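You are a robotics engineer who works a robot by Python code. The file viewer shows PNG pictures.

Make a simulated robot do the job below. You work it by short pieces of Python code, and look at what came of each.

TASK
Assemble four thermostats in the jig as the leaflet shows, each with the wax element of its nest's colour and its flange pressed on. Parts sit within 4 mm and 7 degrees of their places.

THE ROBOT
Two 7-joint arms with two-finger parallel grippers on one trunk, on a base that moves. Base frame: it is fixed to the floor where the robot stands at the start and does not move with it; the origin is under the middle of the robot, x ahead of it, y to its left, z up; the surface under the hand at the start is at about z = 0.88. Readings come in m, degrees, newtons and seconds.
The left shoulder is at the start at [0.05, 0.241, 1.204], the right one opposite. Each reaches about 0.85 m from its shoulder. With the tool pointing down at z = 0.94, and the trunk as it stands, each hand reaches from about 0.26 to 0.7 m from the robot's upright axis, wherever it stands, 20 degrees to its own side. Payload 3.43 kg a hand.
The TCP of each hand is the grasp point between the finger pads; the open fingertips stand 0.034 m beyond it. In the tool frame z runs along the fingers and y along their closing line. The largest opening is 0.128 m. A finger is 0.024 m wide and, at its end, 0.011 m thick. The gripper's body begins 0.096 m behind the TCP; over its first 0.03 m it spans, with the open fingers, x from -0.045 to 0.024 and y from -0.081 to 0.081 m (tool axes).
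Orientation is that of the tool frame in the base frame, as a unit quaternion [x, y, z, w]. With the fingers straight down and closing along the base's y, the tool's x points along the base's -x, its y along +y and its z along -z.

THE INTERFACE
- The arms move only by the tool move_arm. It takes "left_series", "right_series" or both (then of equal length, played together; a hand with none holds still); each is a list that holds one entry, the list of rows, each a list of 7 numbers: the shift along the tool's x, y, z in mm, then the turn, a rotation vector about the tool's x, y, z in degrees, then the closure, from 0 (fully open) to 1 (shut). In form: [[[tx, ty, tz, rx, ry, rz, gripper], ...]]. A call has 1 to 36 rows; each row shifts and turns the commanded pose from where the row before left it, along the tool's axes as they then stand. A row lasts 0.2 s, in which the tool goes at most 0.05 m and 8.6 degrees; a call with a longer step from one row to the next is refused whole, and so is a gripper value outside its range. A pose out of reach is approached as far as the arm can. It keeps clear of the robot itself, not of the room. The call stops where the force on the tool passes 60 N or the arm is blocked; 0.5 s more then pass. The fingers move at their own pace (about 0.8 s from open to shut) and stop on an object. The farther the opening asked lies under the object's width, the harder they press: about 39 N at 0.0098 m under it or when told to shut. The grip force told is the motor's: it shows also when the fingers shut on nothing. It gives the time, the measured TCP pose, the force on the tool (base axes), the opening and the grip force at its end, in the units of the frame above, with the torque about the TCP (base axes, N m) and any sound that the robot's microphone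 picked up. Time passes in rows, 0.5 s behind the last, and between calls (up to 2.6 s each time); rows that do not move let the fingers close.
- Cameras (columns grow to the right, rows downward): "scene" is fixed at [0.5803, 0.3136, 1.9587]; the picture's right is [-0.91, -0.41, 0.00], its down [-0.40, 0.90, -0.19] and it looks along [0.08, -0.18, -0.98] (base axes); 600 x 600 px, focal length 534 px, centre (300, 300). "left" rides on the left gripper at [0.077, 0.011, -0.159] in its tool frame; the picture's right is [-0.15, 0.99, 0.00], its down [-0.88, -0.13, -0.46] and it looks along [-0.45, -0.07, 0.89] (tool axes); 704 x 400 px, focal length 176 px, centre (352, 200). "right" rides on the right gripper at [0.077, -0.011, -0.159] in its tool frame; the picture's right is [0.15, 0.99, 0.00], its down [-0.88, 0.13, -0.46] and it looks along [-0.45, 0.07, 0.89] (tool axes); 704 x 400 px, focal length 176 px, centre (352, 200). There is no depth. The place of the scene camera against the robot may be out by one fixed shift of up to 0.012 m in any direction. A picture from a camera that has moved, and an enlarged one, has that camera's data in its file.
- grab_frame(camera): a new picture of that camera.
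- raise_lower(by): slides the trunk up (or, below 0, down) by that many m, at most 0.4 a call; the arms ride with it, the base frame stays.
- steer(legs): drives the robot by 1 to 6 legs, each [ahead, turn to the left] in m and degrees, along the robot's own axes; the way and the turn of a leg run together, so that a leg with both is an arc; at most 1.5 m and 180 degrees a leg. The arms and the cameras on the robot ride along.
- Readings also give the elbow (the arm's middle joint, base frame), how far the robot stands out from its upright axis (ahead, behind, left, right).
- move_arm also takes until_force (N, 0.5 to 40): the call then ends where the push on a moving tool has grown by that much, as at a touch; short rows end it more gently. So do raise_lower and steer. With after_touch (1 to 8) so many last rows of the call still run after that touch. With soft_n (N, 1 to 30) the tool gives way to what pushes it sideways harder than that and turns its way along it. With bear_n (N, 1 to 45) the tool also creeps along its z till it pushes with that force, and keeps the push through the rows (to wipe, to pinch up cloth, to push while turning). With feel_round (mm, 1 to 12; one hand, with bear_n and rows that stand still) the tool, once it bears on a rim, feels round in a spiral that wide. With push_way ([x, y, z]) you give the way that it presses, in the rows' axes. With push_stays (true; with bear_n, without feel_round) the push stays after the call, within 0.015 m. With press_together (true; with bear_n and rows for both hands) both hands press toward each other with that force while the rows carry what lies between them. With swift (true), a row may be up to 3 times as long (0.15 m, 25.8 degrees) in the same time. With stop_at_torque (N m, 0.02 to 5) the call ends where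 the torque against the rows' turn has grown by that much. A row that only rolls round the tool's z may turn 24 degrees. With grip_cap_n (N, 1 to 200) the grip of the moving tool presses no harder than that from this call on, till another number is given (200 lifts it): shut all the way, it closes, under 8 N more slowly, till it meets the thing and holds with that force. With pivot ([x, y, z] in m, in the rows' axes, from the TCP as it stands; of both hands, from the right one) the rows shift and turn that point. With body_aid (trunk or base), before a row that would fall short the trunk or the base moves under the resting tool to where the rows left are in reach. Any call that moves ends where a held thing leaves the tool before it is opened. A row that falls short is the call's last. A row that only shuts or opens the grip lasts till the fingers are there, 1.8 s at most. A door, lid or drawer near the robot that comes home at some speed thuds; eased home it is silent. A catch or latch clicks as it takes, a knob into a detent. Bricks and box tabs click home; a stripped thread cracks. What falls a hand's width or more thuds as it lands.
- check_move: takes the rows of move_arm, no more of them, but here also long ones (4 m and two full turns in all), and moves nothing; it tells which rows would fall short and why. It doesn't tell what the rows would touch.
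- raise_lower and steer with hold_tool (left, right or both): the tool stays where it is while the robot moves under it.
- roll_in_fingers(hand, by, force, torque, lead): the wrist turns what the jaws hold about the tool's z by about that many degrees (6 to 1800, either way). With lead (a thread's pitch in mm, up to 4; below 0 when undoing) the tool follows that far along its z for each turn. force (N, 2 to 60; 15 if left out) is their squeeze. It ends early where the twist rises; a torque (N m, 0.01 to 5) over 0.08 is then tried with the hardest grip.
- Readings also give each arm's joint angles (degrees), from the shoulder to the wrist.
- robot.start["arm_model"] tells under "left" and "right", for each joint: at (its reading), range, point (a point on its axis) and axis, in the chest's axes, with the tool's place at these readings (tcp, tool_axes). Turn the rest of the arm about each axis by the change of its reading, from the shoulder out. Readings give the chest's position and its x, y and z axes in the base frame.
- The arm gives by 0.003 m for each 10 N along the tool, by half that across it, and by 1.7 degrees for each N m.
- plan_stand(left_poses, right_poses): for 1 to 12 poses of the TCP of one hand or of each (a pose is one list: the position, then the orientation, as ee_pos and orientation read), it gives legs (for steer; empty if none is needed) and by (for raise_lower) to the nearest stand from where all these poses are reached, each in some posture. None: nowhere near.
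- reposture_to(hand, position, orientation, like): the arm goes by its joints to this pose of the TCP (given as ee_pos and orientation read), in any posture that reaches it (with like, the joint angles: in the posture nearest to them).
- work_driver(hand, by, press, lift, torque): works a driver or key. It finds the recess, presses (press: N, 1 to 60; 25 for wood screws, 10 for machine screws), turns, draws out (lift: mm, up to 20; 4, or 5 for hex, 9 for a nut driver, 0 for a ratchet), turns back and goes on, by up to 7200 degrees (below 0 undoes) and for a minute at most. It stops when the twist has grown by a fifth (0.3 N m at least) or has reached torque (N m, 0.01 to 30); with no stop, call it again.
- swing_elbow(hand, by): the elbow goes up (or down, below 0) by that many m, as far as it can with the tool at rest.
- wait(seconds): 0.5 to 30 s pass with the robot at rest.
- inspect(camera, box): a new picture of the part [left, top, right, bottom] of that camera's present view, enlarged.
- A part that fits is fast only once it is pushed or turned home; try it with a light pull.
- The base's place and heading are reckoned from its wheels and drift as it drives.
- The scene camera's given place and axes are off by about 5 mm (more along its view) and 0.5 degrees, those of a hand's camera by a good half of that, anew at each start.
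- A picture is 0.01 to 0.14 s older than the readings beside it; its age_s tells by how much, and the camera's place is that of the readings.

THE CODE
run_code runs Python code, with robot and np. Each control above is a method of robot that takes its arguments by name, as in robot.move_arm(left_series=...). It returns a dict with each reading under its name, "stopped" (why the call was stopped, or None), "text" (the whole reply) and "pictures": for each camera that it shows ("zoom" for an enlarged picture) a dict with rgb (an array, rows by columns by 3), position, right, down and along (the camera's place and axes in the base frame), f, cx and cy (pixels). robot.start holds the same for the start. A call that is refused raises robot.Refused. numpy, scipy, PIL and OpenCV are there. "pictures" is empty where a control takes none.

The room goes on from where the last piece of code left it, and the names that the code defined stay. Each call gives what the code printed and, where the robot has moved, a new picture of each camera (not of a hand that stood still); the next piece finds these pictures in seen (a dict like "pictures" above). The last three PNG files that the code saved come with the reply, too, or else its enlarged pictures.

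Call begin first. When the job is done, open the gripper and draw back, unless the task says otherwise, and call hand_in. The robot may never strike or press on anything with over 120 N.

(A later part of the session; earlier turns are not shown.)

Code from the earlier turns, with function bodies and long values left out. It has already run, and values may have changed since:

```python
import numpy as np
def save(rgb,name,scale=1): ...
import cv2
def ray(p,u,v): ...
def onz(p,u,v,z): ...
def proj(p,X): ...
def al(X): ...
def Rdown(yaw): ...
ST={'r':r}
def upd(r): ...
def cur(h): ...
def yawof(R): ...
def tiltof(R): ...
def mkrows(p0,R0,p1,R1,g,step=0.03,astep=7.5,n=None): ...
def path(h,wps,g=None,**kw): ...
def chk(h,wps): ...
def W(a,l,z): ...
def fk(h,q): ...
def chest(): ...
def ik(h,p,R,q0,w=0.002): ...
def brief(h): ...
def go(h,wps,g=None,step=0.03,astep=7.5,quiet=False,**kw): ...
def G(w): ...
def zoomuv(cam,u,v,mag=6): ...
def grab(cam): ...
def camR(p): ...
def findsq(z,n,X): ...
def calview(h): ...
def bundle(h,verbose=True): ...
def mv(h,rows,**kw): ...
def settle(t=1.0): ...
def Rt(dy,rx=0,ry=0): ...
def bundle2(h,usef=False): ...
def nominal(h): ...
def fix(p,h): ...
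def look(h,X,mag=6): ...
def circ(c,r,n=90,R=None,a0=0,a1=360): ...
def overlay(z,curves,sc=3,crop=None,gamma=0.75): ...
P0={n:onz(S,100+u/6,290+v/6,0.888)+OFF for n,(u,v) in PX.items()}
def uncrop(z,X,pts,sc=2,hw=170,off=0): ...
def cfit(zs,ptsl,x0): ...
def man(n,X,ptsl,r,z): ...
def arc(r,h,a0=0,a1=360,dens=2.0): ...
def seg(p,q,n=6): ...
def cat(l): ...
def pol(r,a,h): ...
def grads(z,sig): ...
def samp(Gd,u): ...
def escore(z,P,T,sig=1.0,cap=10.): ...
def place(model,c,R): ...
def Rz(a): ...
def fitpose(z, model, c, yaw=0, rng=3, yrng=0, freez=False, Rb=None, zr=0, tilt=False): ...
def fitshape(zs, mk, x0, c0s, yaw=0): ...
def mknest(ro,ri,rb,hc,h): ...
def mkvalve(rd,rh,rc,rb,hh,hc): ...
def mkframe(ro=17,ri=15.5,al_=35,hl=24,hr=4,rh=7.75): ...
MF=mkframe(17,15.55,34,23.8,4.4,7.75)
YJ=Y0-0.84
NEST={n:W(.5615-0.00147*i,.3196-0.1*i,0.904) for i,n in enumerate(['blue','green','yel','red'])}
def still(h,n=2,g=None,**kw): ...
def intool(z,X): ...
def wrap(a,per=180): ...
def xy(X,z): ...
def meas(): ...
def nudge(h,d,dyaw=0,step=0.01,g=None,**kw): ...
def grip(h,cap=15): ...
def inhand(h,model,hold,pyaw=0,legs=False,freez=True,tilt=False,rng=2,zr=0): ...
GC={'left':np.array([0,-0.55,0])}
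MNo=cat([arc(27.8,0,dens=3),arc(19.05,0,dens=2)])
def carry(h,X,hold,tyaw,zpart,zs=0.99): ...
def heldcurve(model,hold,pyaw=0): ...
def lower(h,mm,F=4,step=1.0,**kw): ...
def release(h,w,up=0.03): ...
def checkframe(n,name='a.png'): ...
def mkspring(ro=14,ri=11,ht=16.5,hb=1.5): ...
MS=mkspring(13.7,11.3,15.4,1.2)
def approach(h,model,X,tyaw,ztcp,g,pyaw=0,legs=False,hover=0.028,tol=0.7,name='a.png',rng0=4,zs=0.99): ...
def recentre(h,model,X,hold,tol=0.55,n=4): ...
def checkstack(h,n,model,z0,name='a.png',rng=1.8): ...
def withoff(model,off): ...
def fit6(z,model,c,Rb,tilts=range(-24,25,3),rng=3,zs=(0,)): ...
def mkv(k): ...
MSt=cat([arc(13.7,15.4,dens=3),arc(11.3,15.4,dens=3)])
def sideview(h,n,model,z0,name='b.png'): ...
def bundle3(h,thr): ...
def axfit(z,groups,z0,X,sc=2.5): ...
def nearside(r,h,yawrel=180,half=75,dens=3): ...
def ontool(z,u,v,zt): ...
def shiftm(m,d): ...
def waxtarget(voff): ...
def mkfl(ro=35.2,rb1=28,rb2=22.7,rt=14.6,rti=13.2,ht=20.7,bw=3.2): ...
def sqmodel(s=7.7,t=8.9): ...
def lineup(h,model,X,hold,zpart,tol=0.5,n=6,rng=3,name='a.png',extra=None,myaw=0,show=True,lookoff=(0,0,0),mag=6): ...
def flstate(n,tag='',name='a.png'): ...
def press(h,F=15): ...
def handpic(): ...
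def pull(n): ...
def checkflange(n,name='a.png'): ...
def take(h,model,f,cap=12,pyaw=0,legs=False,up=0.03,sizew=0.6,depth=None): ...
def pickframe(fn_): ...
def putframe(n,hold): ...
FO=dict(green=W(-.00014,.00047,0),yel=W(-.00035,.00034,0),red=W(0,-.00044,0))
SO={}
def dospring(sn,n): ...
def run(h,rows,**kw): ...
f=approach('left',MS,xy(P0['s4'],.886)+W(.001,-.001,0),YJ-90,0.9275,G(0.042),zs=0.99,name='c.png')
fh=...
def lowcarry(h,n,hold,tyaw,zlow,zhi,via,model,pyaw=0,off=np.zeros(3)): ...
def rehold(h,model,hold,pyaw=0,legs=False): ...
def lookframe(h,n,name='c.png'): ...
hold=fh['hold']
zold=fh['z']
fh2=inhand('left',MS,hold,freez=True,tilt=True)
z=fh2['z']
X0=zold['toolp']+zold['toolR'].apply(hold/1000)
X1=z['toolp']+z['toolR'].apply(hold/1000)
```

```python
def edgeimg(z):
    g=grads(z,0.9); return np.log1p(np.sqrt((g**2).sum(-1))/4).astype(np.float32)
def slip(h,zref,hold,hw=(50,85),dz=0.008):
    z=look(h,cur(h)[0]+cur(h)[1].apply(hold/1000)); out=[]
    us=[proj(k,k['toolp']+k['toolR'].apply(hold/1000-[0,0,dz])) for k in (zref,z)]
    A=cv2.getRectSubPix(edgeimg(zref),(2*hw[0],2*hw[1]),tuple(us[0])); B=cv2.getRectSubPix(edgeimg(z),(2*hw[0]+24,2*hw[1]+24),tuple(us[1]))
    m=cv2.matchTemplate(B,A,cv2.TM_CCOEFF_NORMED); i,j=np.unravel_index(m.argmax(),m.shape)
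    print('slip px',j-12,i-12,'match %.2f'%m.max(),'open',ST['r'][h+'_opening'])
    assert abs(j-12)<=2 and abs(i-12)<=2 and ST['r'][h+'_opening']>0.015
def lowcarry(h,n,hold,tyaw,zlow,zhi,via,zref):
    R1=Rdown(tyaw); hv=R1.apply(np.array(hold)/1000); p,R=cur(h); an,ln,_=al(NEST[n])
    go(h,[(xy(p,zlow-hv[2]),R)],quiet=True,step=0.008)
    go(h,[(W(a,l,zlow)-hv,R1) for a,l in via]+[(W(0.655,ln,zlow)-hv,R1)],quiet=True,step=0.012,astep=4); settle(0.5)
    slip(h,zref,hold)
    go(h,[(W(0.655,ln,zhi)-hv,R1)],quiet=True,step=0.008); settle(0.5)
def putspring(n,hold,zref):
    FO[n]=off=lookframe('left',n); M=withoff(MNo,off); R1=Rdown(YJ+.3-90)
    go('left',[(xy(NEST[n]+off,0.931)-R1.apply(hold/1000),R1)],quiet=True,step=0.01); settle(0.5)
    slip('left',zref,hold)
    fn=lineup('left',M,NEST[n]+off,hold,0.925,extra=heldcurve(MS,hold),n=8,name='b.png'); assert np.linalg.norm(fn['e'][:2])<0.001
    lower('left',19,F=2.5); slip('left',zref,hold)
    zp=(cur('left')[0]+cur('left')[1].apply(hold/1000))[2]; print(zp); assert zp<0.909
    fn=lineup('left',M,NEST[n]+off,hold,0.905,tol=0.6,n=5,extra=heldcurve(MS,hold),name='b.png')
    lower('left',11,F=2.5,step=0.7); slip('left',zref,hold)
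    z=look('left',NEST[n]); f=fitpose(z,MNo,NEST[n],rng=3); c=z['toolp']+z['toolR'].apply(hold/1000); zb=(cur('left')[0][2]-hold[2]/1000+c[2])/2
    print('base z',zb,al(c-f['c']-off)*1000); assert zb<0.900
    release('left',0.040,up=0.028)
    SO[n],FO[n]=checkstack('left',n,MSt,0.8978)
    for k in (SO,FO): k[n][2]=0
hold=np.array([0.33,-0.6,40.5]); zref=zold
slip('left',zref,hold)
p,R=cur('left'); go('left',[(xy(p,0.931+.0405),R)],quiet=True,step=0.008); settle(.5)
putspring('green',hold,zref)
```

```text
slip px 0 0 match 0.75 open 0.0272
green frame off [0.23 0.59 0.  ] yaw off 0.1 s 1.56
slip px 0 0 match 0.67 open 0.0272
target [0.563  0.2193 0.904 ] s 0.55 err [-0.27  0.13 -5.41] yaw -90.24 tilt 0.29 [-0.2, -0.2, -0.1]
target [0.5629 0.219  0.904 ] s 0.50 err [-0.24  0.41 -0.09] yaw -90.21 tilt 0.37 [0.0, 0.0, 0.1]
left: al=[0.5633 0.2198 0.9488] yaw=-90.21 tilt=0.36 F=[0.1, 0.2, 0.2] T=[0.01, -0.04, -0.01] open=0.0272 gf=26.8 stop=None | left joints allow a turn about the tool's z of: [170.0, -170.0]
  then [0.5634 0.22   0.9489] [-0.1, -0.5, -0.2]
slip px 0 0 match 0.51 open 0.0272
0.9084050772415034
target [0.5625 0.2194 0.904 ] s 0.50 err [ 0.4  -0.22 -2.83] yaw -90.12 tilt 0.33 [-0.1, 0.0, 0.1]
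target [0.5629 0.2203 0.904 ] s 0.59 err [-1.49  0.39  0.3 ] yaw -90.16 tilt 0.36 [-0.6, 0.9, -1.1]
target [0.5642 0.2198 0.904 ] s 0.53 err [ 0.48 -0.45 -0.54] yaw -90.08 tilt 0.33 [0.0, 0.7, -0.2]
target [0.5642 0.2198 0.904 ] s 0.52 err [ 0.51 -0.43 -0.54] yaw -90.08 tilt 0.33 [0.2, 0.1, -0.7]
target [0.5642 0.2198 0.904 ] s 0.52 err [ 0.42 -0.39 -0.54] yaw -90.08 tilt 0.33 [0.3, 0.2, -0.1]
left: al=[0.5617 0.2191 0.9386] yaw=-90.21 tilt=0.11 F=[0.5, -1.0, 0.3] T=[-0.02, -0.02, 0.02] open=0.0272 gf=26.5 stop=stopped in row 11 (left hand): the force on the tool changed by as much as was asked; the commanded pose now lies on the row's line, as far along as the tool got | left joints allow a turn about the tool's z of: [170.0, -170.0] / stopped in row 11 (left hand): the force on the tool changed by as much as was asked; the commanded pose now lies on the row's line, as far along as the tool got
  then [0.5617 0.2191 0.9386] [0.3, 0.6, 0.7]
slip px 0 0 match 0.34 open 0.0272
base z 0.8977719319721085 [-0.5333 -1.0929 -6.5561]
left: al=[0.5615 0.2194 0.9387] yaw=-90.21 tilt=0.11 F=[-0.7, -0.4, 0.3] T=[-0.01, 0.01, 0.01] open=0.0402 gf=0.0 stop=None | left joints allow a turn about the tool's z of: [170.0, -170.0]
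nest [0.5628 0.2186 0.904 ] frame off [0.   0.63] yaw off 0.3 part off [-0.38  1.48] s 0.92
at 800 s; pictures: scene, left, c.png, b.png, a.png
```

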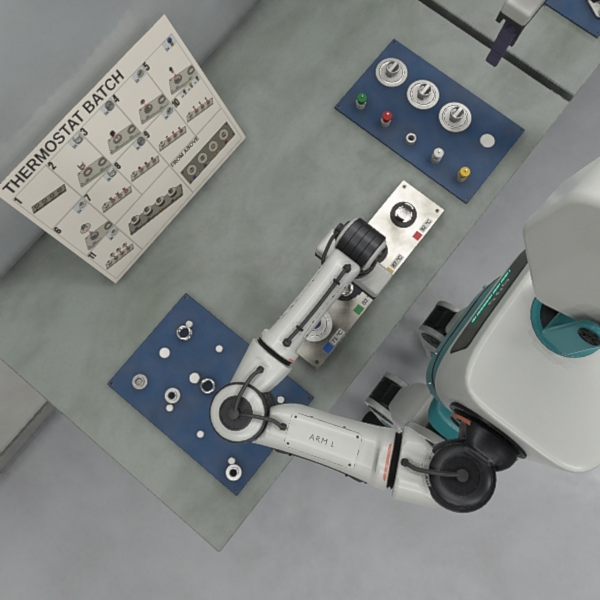

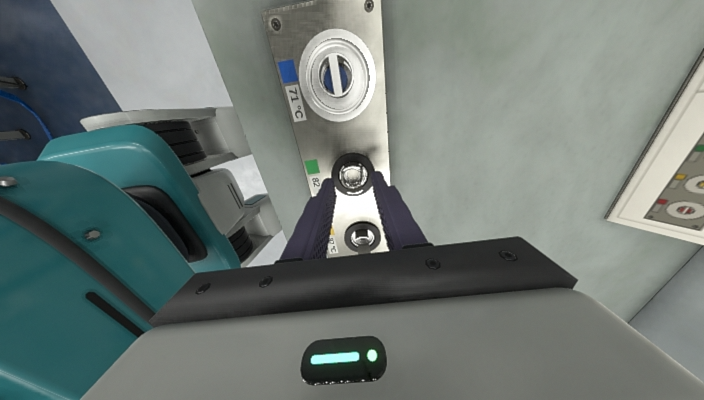

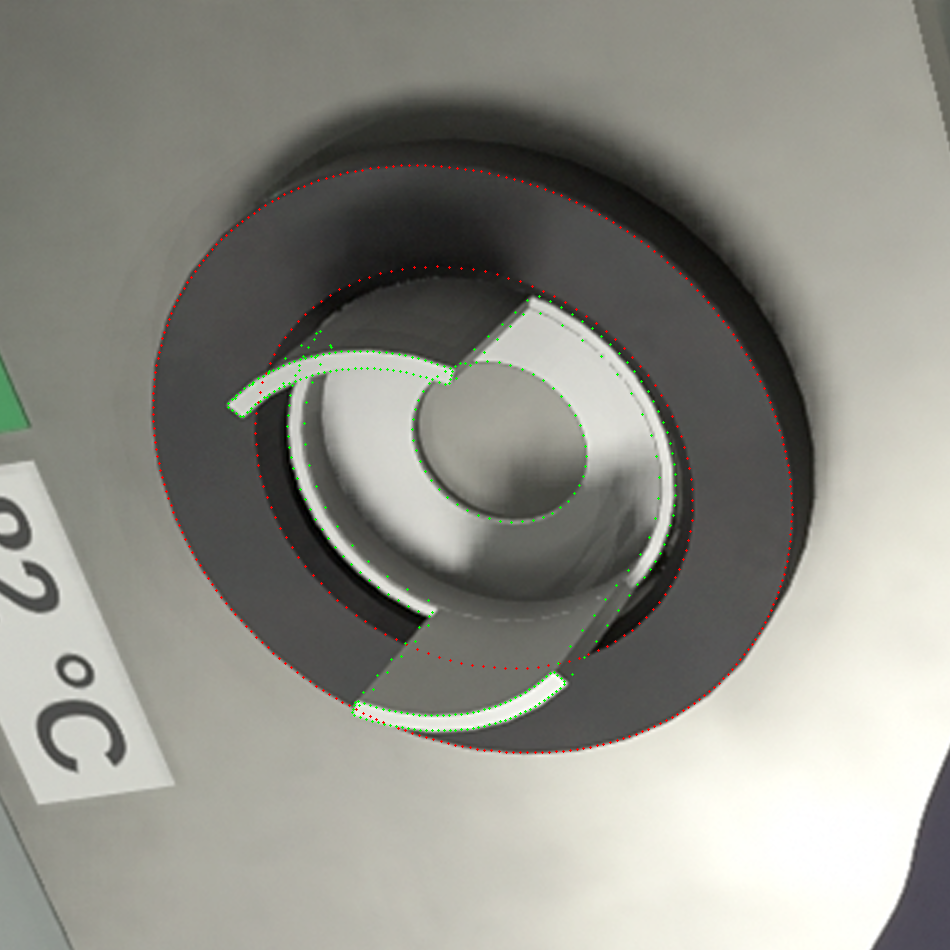

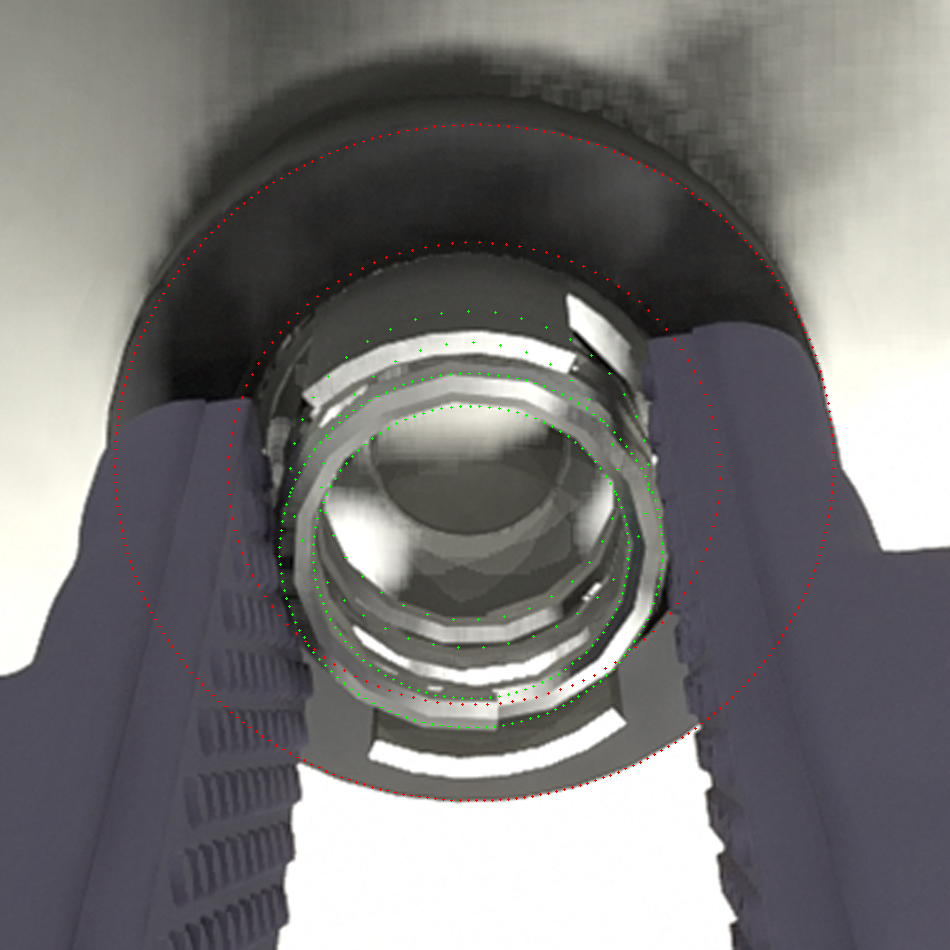

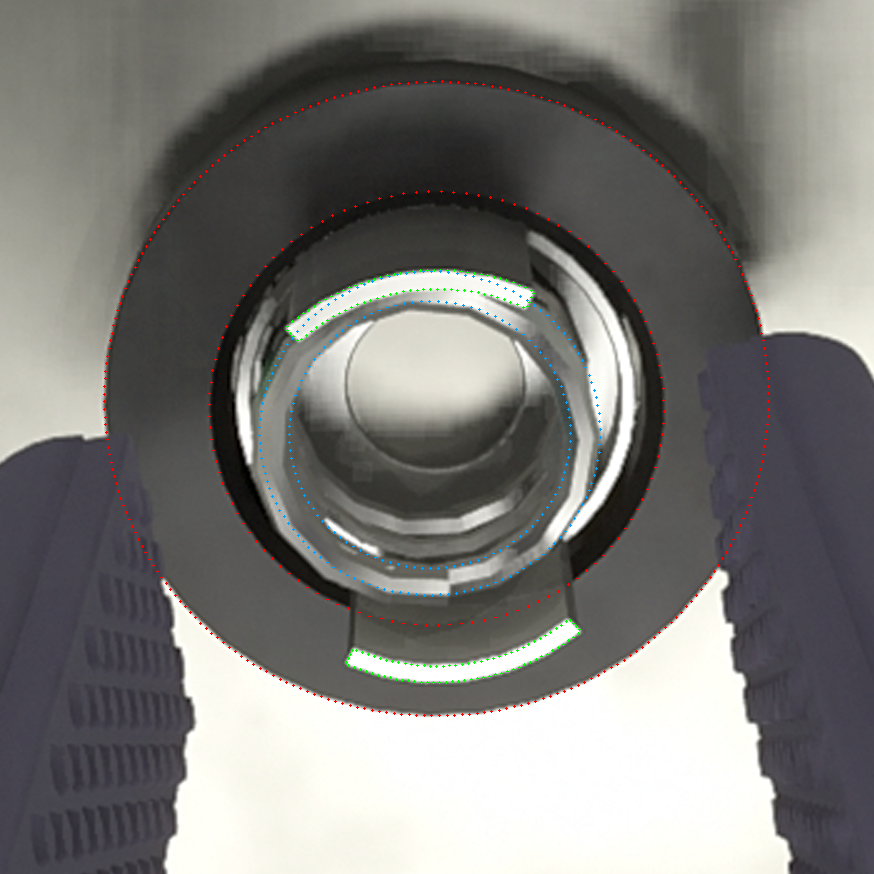

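```python
print(P0); print(NEST); print(FO); print(SO); print(GC)
p=robot.grab_frame(camera='scene')['pictures']['scene']
from PIL import Image
Image.fromarray(p['rgb']).resize((1200,1200),Image.LANCZOS).save('scene.png')
```

```text
{'f1': array([0.7826, 0.2832, 0.888 ]), 'f2': array([0.7065, 0.304 , 0.888 ]), 'f3': array([0.8701, 0.3607, 0.888 ]), 'f4': array([0.7506, 0.4262, 0.888 ]), 's1': array([0.8605, 0.2827, 0.888 ]), 's2': array([0.7703, 0.3585, 0.888 ]), 's3': array([0.6328, 0.3234, 0.888 ]), 's4': array([0.6207, 0.3808, 0.895 ]), 'v1': array([0.8979, 0.4061, 0.888 ]), 'v2': array([0.8265, 0.4041, 0.888 ]), 'v3': array([0.7002, 0.4236, 0.888 ]), 'v4': array([0.6535, 0.4867, 0.888 ]), 'fl1': array([ 0.6931, -0.4302,  0.888 ]), 'fl2': array([ 0.6092, -0.4077,  0.888 ]), 'fl3': array([ 0.5251, -0.385 ,  0.888 ]), 'fl4': array([ 0.4416, -0.3627,  0.888 ]), 'green': array([ 0.7251, -0.3275,  0.888 ]), 'red': array([ 0.6593, -0.3107,  0.888 ]), 'blue': array([ 0.5939, -0.2931,  0.888 ]), 'white': array([ 0.5285, -0.2752,  0.888 ]), 'yel': array([ 0.4633, -0.258 ,  0.888 ])}
{'blue': array([0.6265, 0.1639, 0.904 ]), 'green': array([0.6   , 0.0675, 0.904 ]), 'yel': array([ 0.5735, -0.0289,  0.904 ]), 'red': array([ 0.5469, -0.1253,  0.904 ])}
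{'green': array([0.0002, 0.0006, 0.    ]), 'yel': array([-0.0003,  0.0004,  0.    ]), 'red': array([-0.0001, -0.0004,  0.    ])}
{'green': array([0.    , 0.0015, 0.    ])}
{'left': array([ 0.  , -0.55,  0.  ]), 'right': array([ 0.    , -0.5796,  0.    ])}
at 800 s; pictures: scene.png
```

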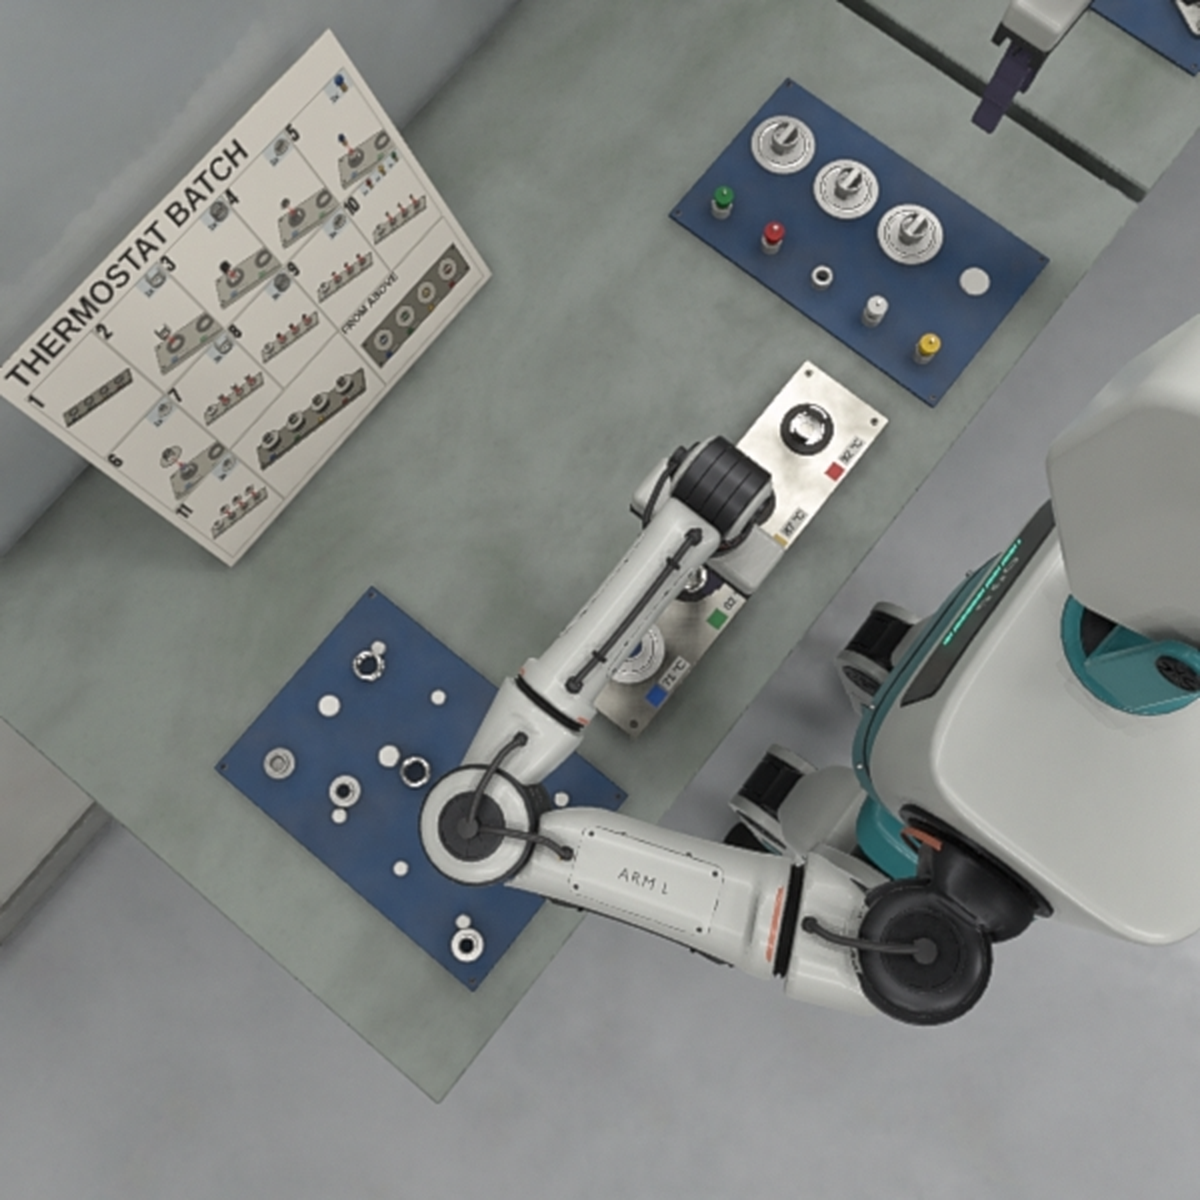

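```python
print(brief('left'))
z=look('left',NEST['green']+[0,0,.01]); fn=fitpose(z,MNo,NEST['green'],rng=4)
for nm,M in (('MS',MS),('MSt',MSt)):
    print(nm,'z range',M[0][:,2].min(),M[0][:,2].max(),'r',np.unique(np.round(np.hypot(M[0][:,0],M[0][:,1]),4)))
fp=fitpose(z,MSt,xy(fn['c'],.8978),rng=1.8); print((al(fp['c']-fn['c'])*1000).round(2),fp['s'])
fp2=fitpose(z,MS,xy(fn['c'],.8978),rng=1.8); print((al(fp2['c']-fn['c'])*1000).round(2),fp2['s'])
save(np.hstack([overlay(z,[],4,(fn['c']+[0,0,.01],120)),overlay(z,[fp['P'],fp2['P']],4,(fn['c']+[0,0,.01],120))]),'a.png')
```

```text
left: al=[0.5625 0.2197 0.9649] yaw=-90.21 tilt=0.11 F=[0.1, 0.0, -0.8] T=[-0.01, -0.03, 0.0] open=0.0402 gf=0.1 stop=None
MS z range 0.0012 0.0154 r [0.0113 0.0137]
MSt z range 0.0154 0.0154 r [0.0113 0.0137]
[-0.17  1.43 -6.2 ] 0.9231507417213696
[-0.9   1.53 -6.2 ] 0.80434075252382
at 800 s; pictures: a.png
```

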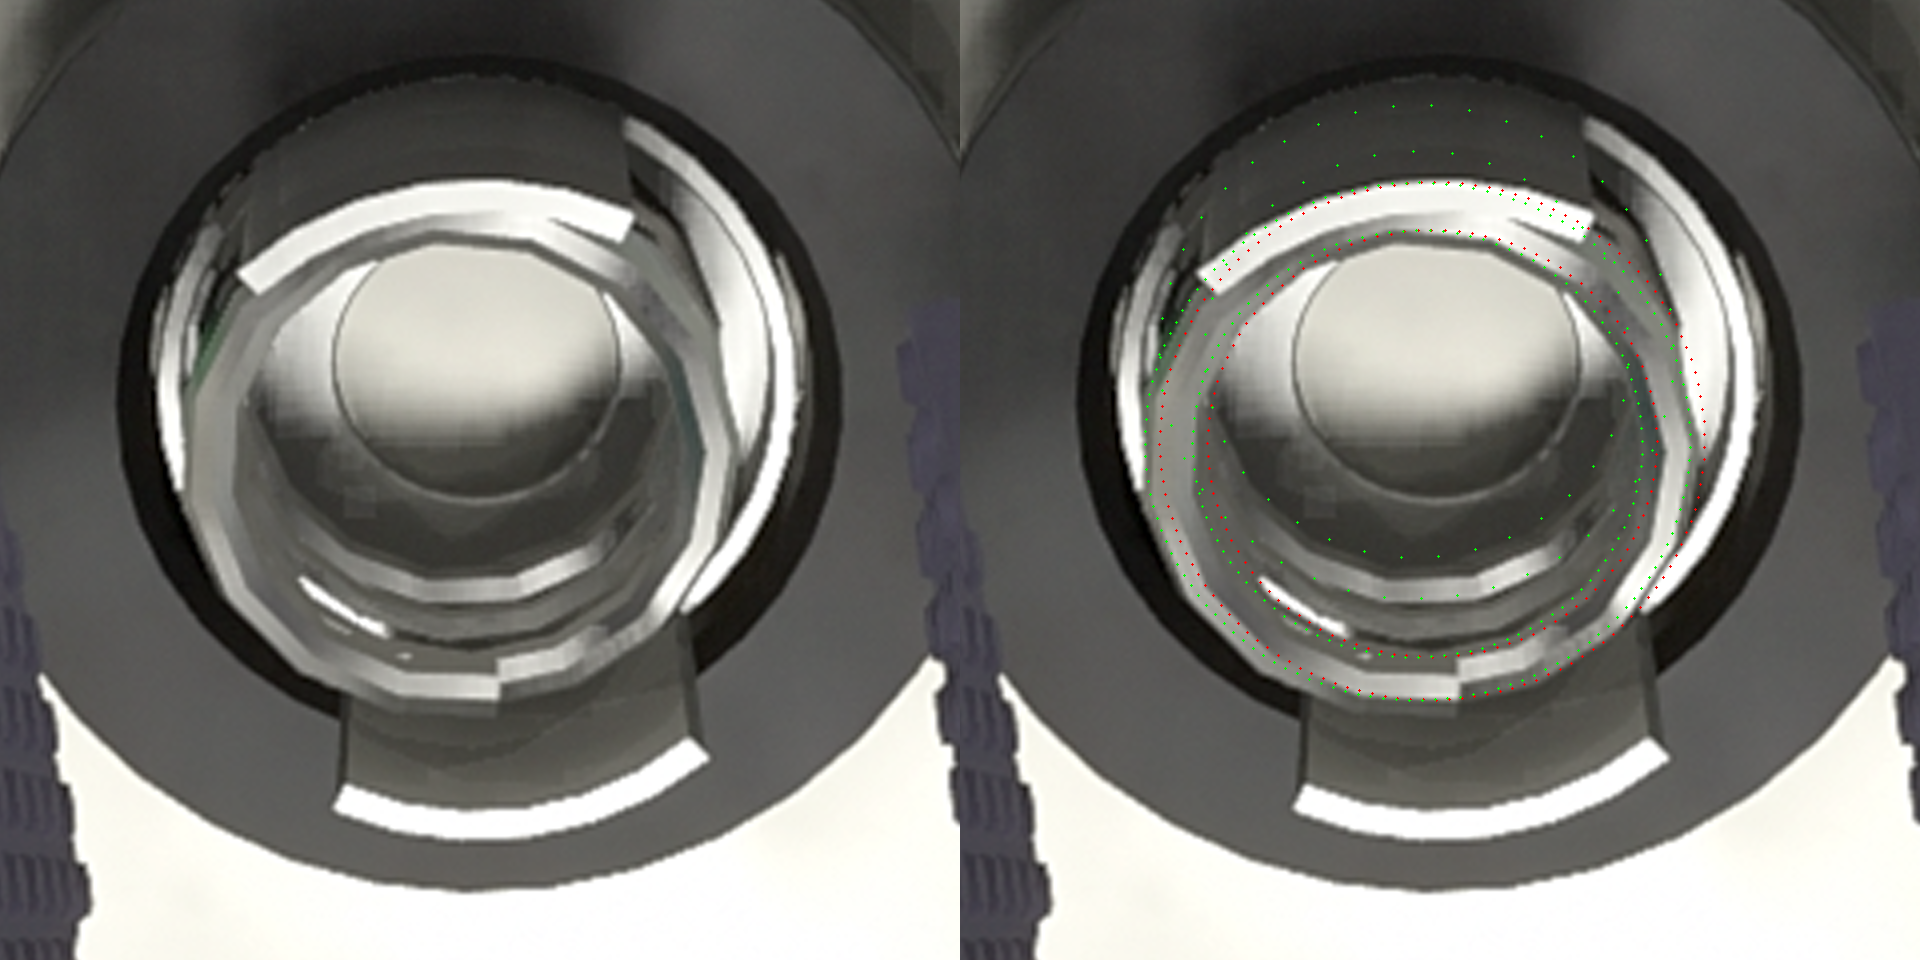

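```python
SO['green']=W(-.0009,.0009,0)
f=approach('left',MS,xy(P0['s2'],.886)+W(.001,0,0),YJ-90,0.9275,G(.042),zs=1.02)
print(brief('left'))
```

```text
part [0.6541 0.5438 0.886 ] yaw 14.9 s 1.09 err [1.07 0.25 1.85] eyaw -0.0 tilt 0.41
part [0.6528 0.5434 0.886 ] yaw 14.9 s 1.06 err [0.01 0.17 0.53] eyaw 0.1 tilt 0.39
left: al=[0.6528 0.5434 0.9286] yaw=-90.79 tilt=0.47 F=[0.1, -0.4, -0.6] T=[0.01, 0.03, -0.04] open=0.0422 gf=0.1 stop=None
at 809 s; pictures: scene, left, a.png
```

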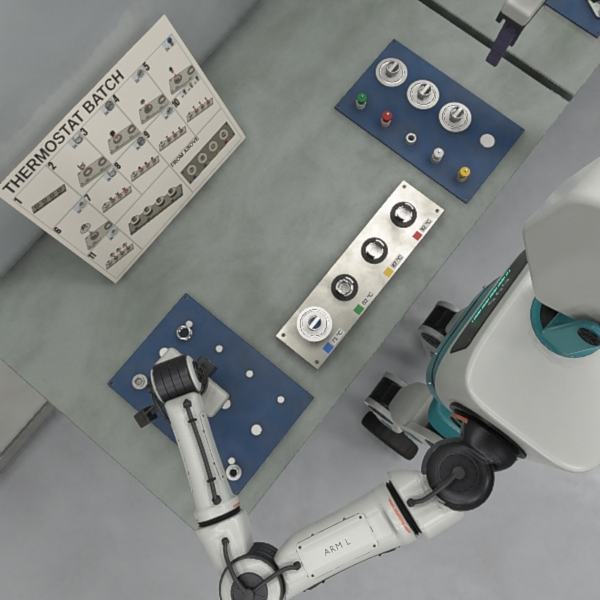

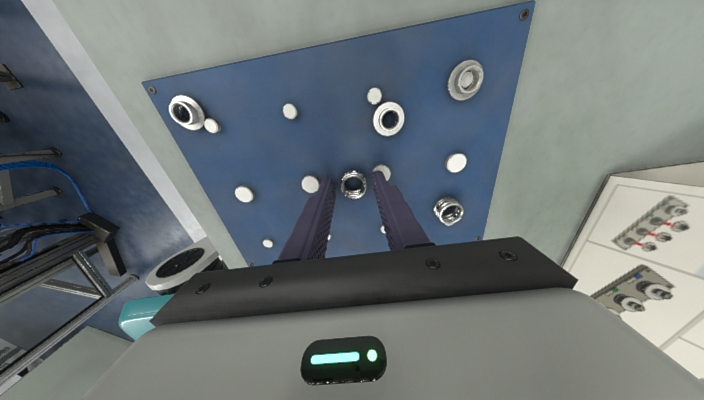

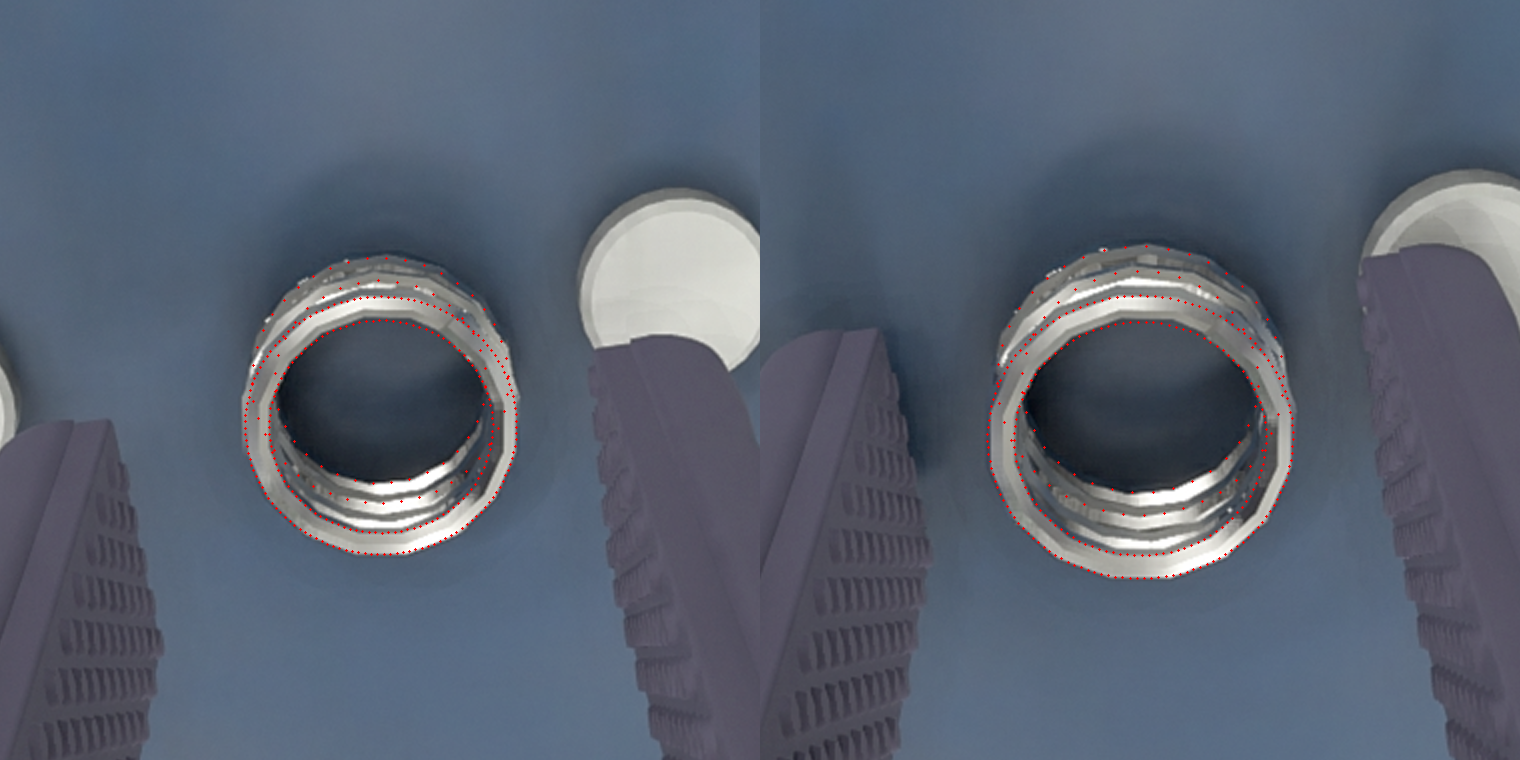

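```python
def takespring(f):
    hold=intool(f['z'],f['c']); hold[1]=-.55; d2=(cur('left')[0][2]-.886)*1000; print(hold,d2); hold[2]=(hold[2]+d2)/2
    grip('left',30)
    r=nudge('left',[0,0,0.012],step=0.003,until_force=8); assert not r['stopped']
    nudge('left',[0,0,0.012],step=0.004); settle(0.8); print(brief('left'))
    fh2=inhand('left',MS,hold,0,False,True,True)
    fh=inhand('left',MS,hold,0,False,False)
    save(overlay(fh['z'],[fh['P']],2.5,(fh['c'],170)),'b.png')
    return fh['hold'],fh['z']
hold,zref=takespring(f)
```

```text
[ 0.122  -0.55   40.9697] 42.59999999999997
left: al=[0.6528 0.5434 0.9286] yaw=-90.79 tilt=0.47 F=[-0.3, -0.5, 0.1] T=[-0.01, 0.01, -0.03] open=0.0272 gf=26.2 stop=None | left joints allow a turn about the tool's z of: [110.0, -230.0]
left: al=[0.6526 0.5433 0.9523] yaw=-90.79 tilt=0.36 F=[0.2, -0.4, -0.3] T=[-0.02, 0.02, -0.03] open=0.0272 gf=26.2 stop=None
in hand [ 1.33 -0.39 38.2 ] yaw 0.0 tilt [ 0.  -0.3] s 0.84
in hand [-0.31 -0.74 41.78] yaw 0.0 tilt [0. 0.] s 0.80
at 814 s; pictures: scene, left, b.png
```

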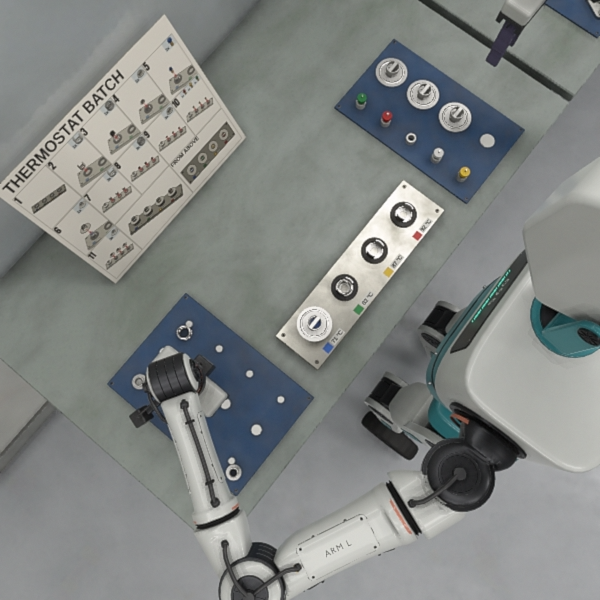

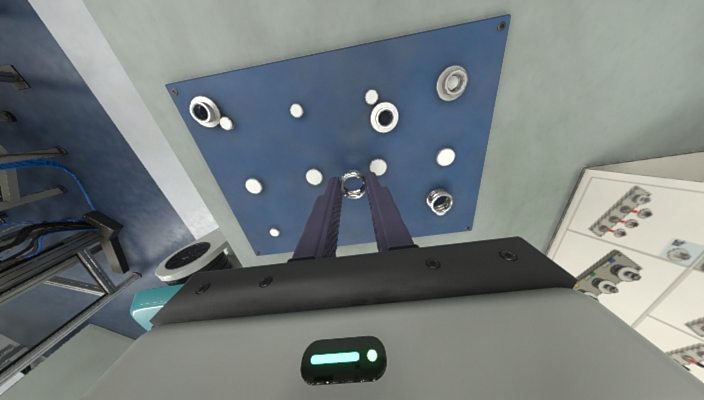

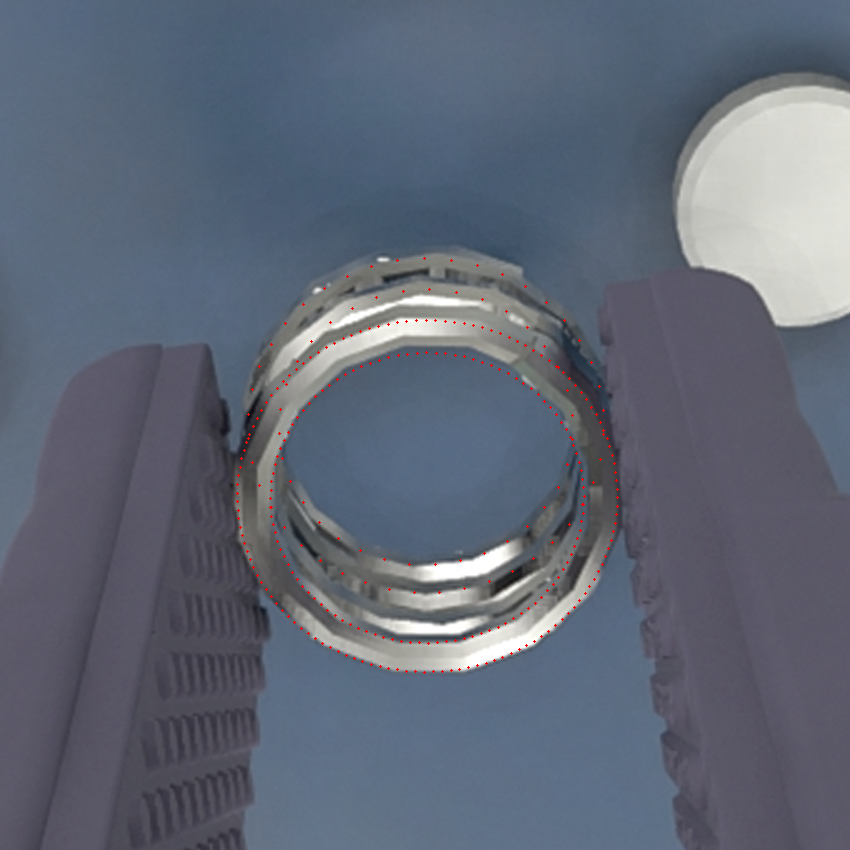

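```python
hold=np.array([-0.2,-0.62,41.6])
lowcarry('left','yel',hold,YJ+.3-90,0.910,0.931,via=[(0.655,0.42)],zref=zref)
print(brief('left'))
```

```text
left: al=[0.6545 0.3905 0.9512] yaw=-90.79 tilt=0.16 F=[-0.2, 0.1, -0.1] T=[0.0, 0.01, 0.01] open=0.007 gf=0.0 stop=stopped in row 15 (left hand): the held thing left the tool; the commanded pose is now the measured one | left joints allow a turn about the tool's z of: [130.0, -210.0] / stopped in row 15 (left hand): the held thing left the tool; the commanded pose is now the measured one
Traceback (most recent call last):
  File "code81", line 2, in <module>
    lowcarry('left','yel',hold,YJ+.3-90,0.910,0.931,via=[(0.655,0.42)],zref=zref)
    ~~~~~~~~^^^^^^^^^^^^^^^^^^^^^^^^^^^^^^^^^^^^^^^^^^^^^^^^^^^^^^^^^^^^^^^^^^^^^
  File "code74", line 14, in lowcarry
    go(h,[(W(a,l,zlow)-hv,R1) for a,l in via]+[(W(0.655,ln,zlow)-hv,R1)],quiet=True,step=0.012,astep=4); settle(0.5)
    ~~^^^^^^^^^^^^^^^^^^^^^^^^^^^^^^^^^^^^^^^^^^^^^^^^^^^^^^^^^^^^^^^^^^^^^^^^^^^^^^^^^^^^^^^^^^^^^^^^^
  File "code12", line 15, in go
    r=run(h,path(h,wps,g=g,step=step,astep=astep),**kw)
  File "code69", line 6, in run
    print(brief(h)); raise RuntimeError(r['stopped'])
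                     ^^^^^^^^^^^^^^^^^^^^^^^^^^^^^^^^
RuntimeError: stopped in row 15 (left hand): the held thing left the tool; the commanded pose is now the measured one
at 818 s; pictures: scene, left
```

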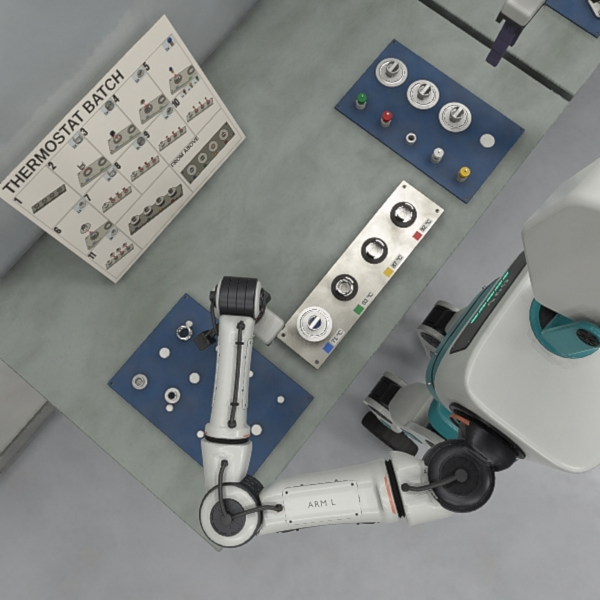

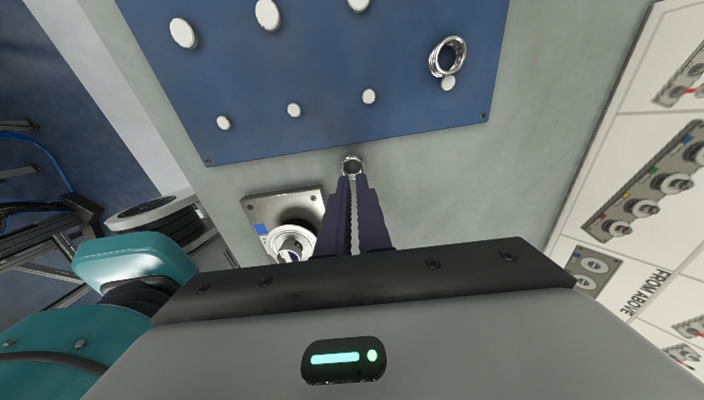

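```python
still('left',1,g=G(.05),grip_cap_n=30); still('left',3); settle(0.8); print(brief('left'))
p=fix(grab('left'),'left'); X=onz(p,352,165,0.888); print(al(X))
z=look('left',X,5)
f=fitpose(z,MS,xy(X,.880),rng=5,tilt=True); print(al(f['c']),f['tilt'],f['s'])
save(overlay(z,[f['P']],2.5),'a.png')
```

```text
left: al=[0.6539 0.3917 0.952 ] yaw=-90.79 tilt=0.16 F=[0.0, -0.5, -0.6] T=[0.01, -0.01, -0.03] open=0.0497 gf=0.1 stop=None
[0.6557 0.4039 0.888 ]
[0.6556 0.4019 0.88  ] [0.3402 0.3835] 0.971412867670567
at 821 s; pictures: scene, left, a.png
```

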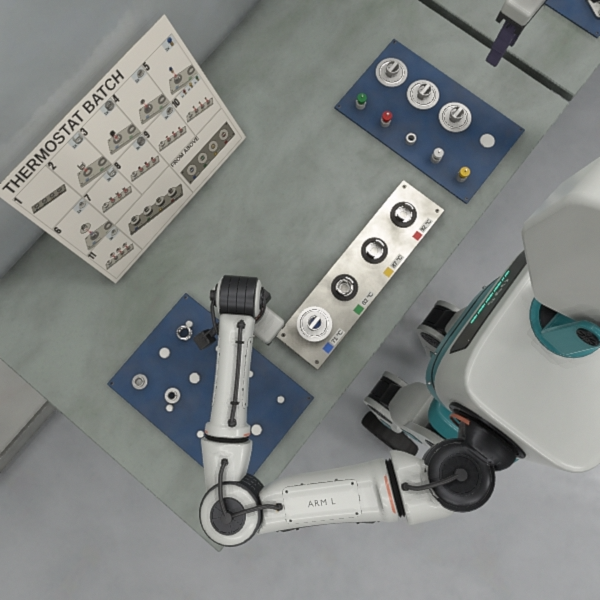

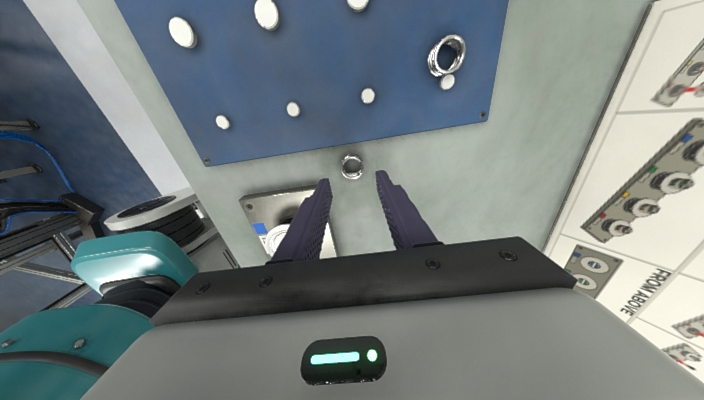

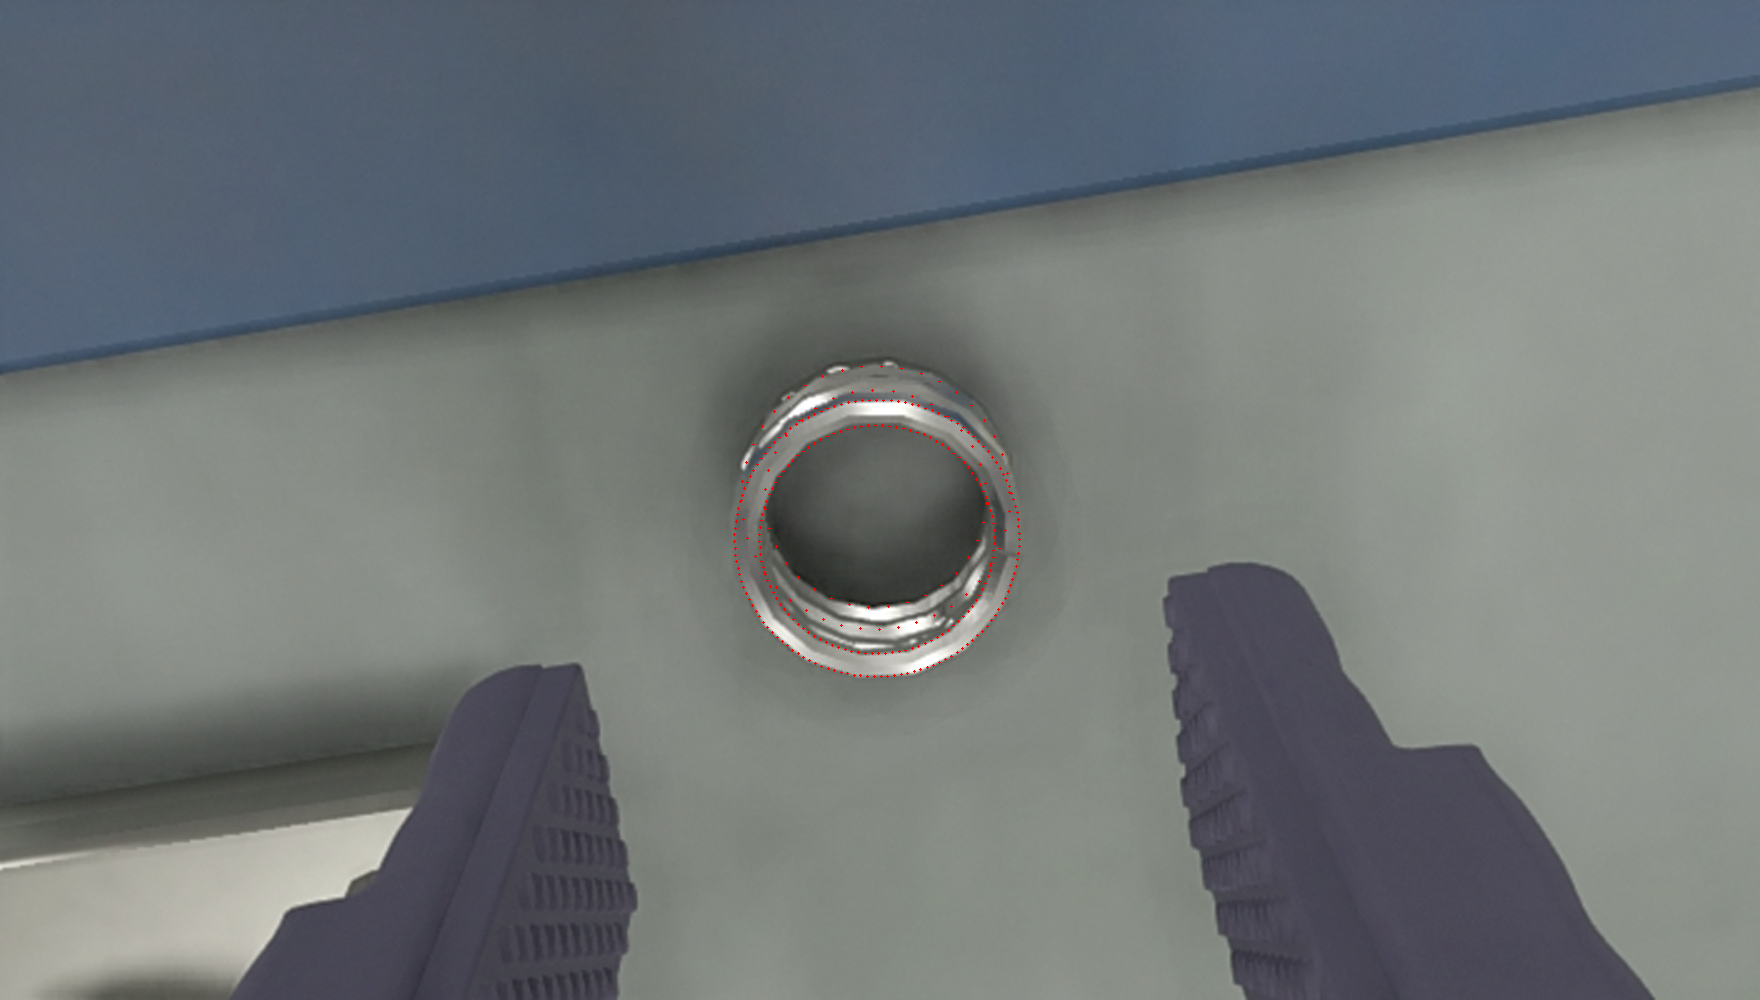

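```python
f=approach('left',MS,f['c'],YJ-90,0.9210,G(.042),zs=0.95)
print(brief('left'))
```

```text
part [0.6569 0.4014 0.88  ] yaw 14.9 s 0.90 err [-0.55  0.3  -0.02] eyaw -0.0 tilt 0.18
part [0.6562 0.4017 0.88  ] yaw 14.9 s 0.83 err [-0.15 -0.22  0.25] eyaw -0.1 tilt 0.05
left: al=[0.6559 0.402  0.9218] yaw=-90.79 tilt=0.16 F=[-0.2, 0.2, 0.6] T=[0.0, -0.04, 0.01] open=0.0415 gf=0.1 stop=None
at 827 s; pictures: scene, left, a.png
```

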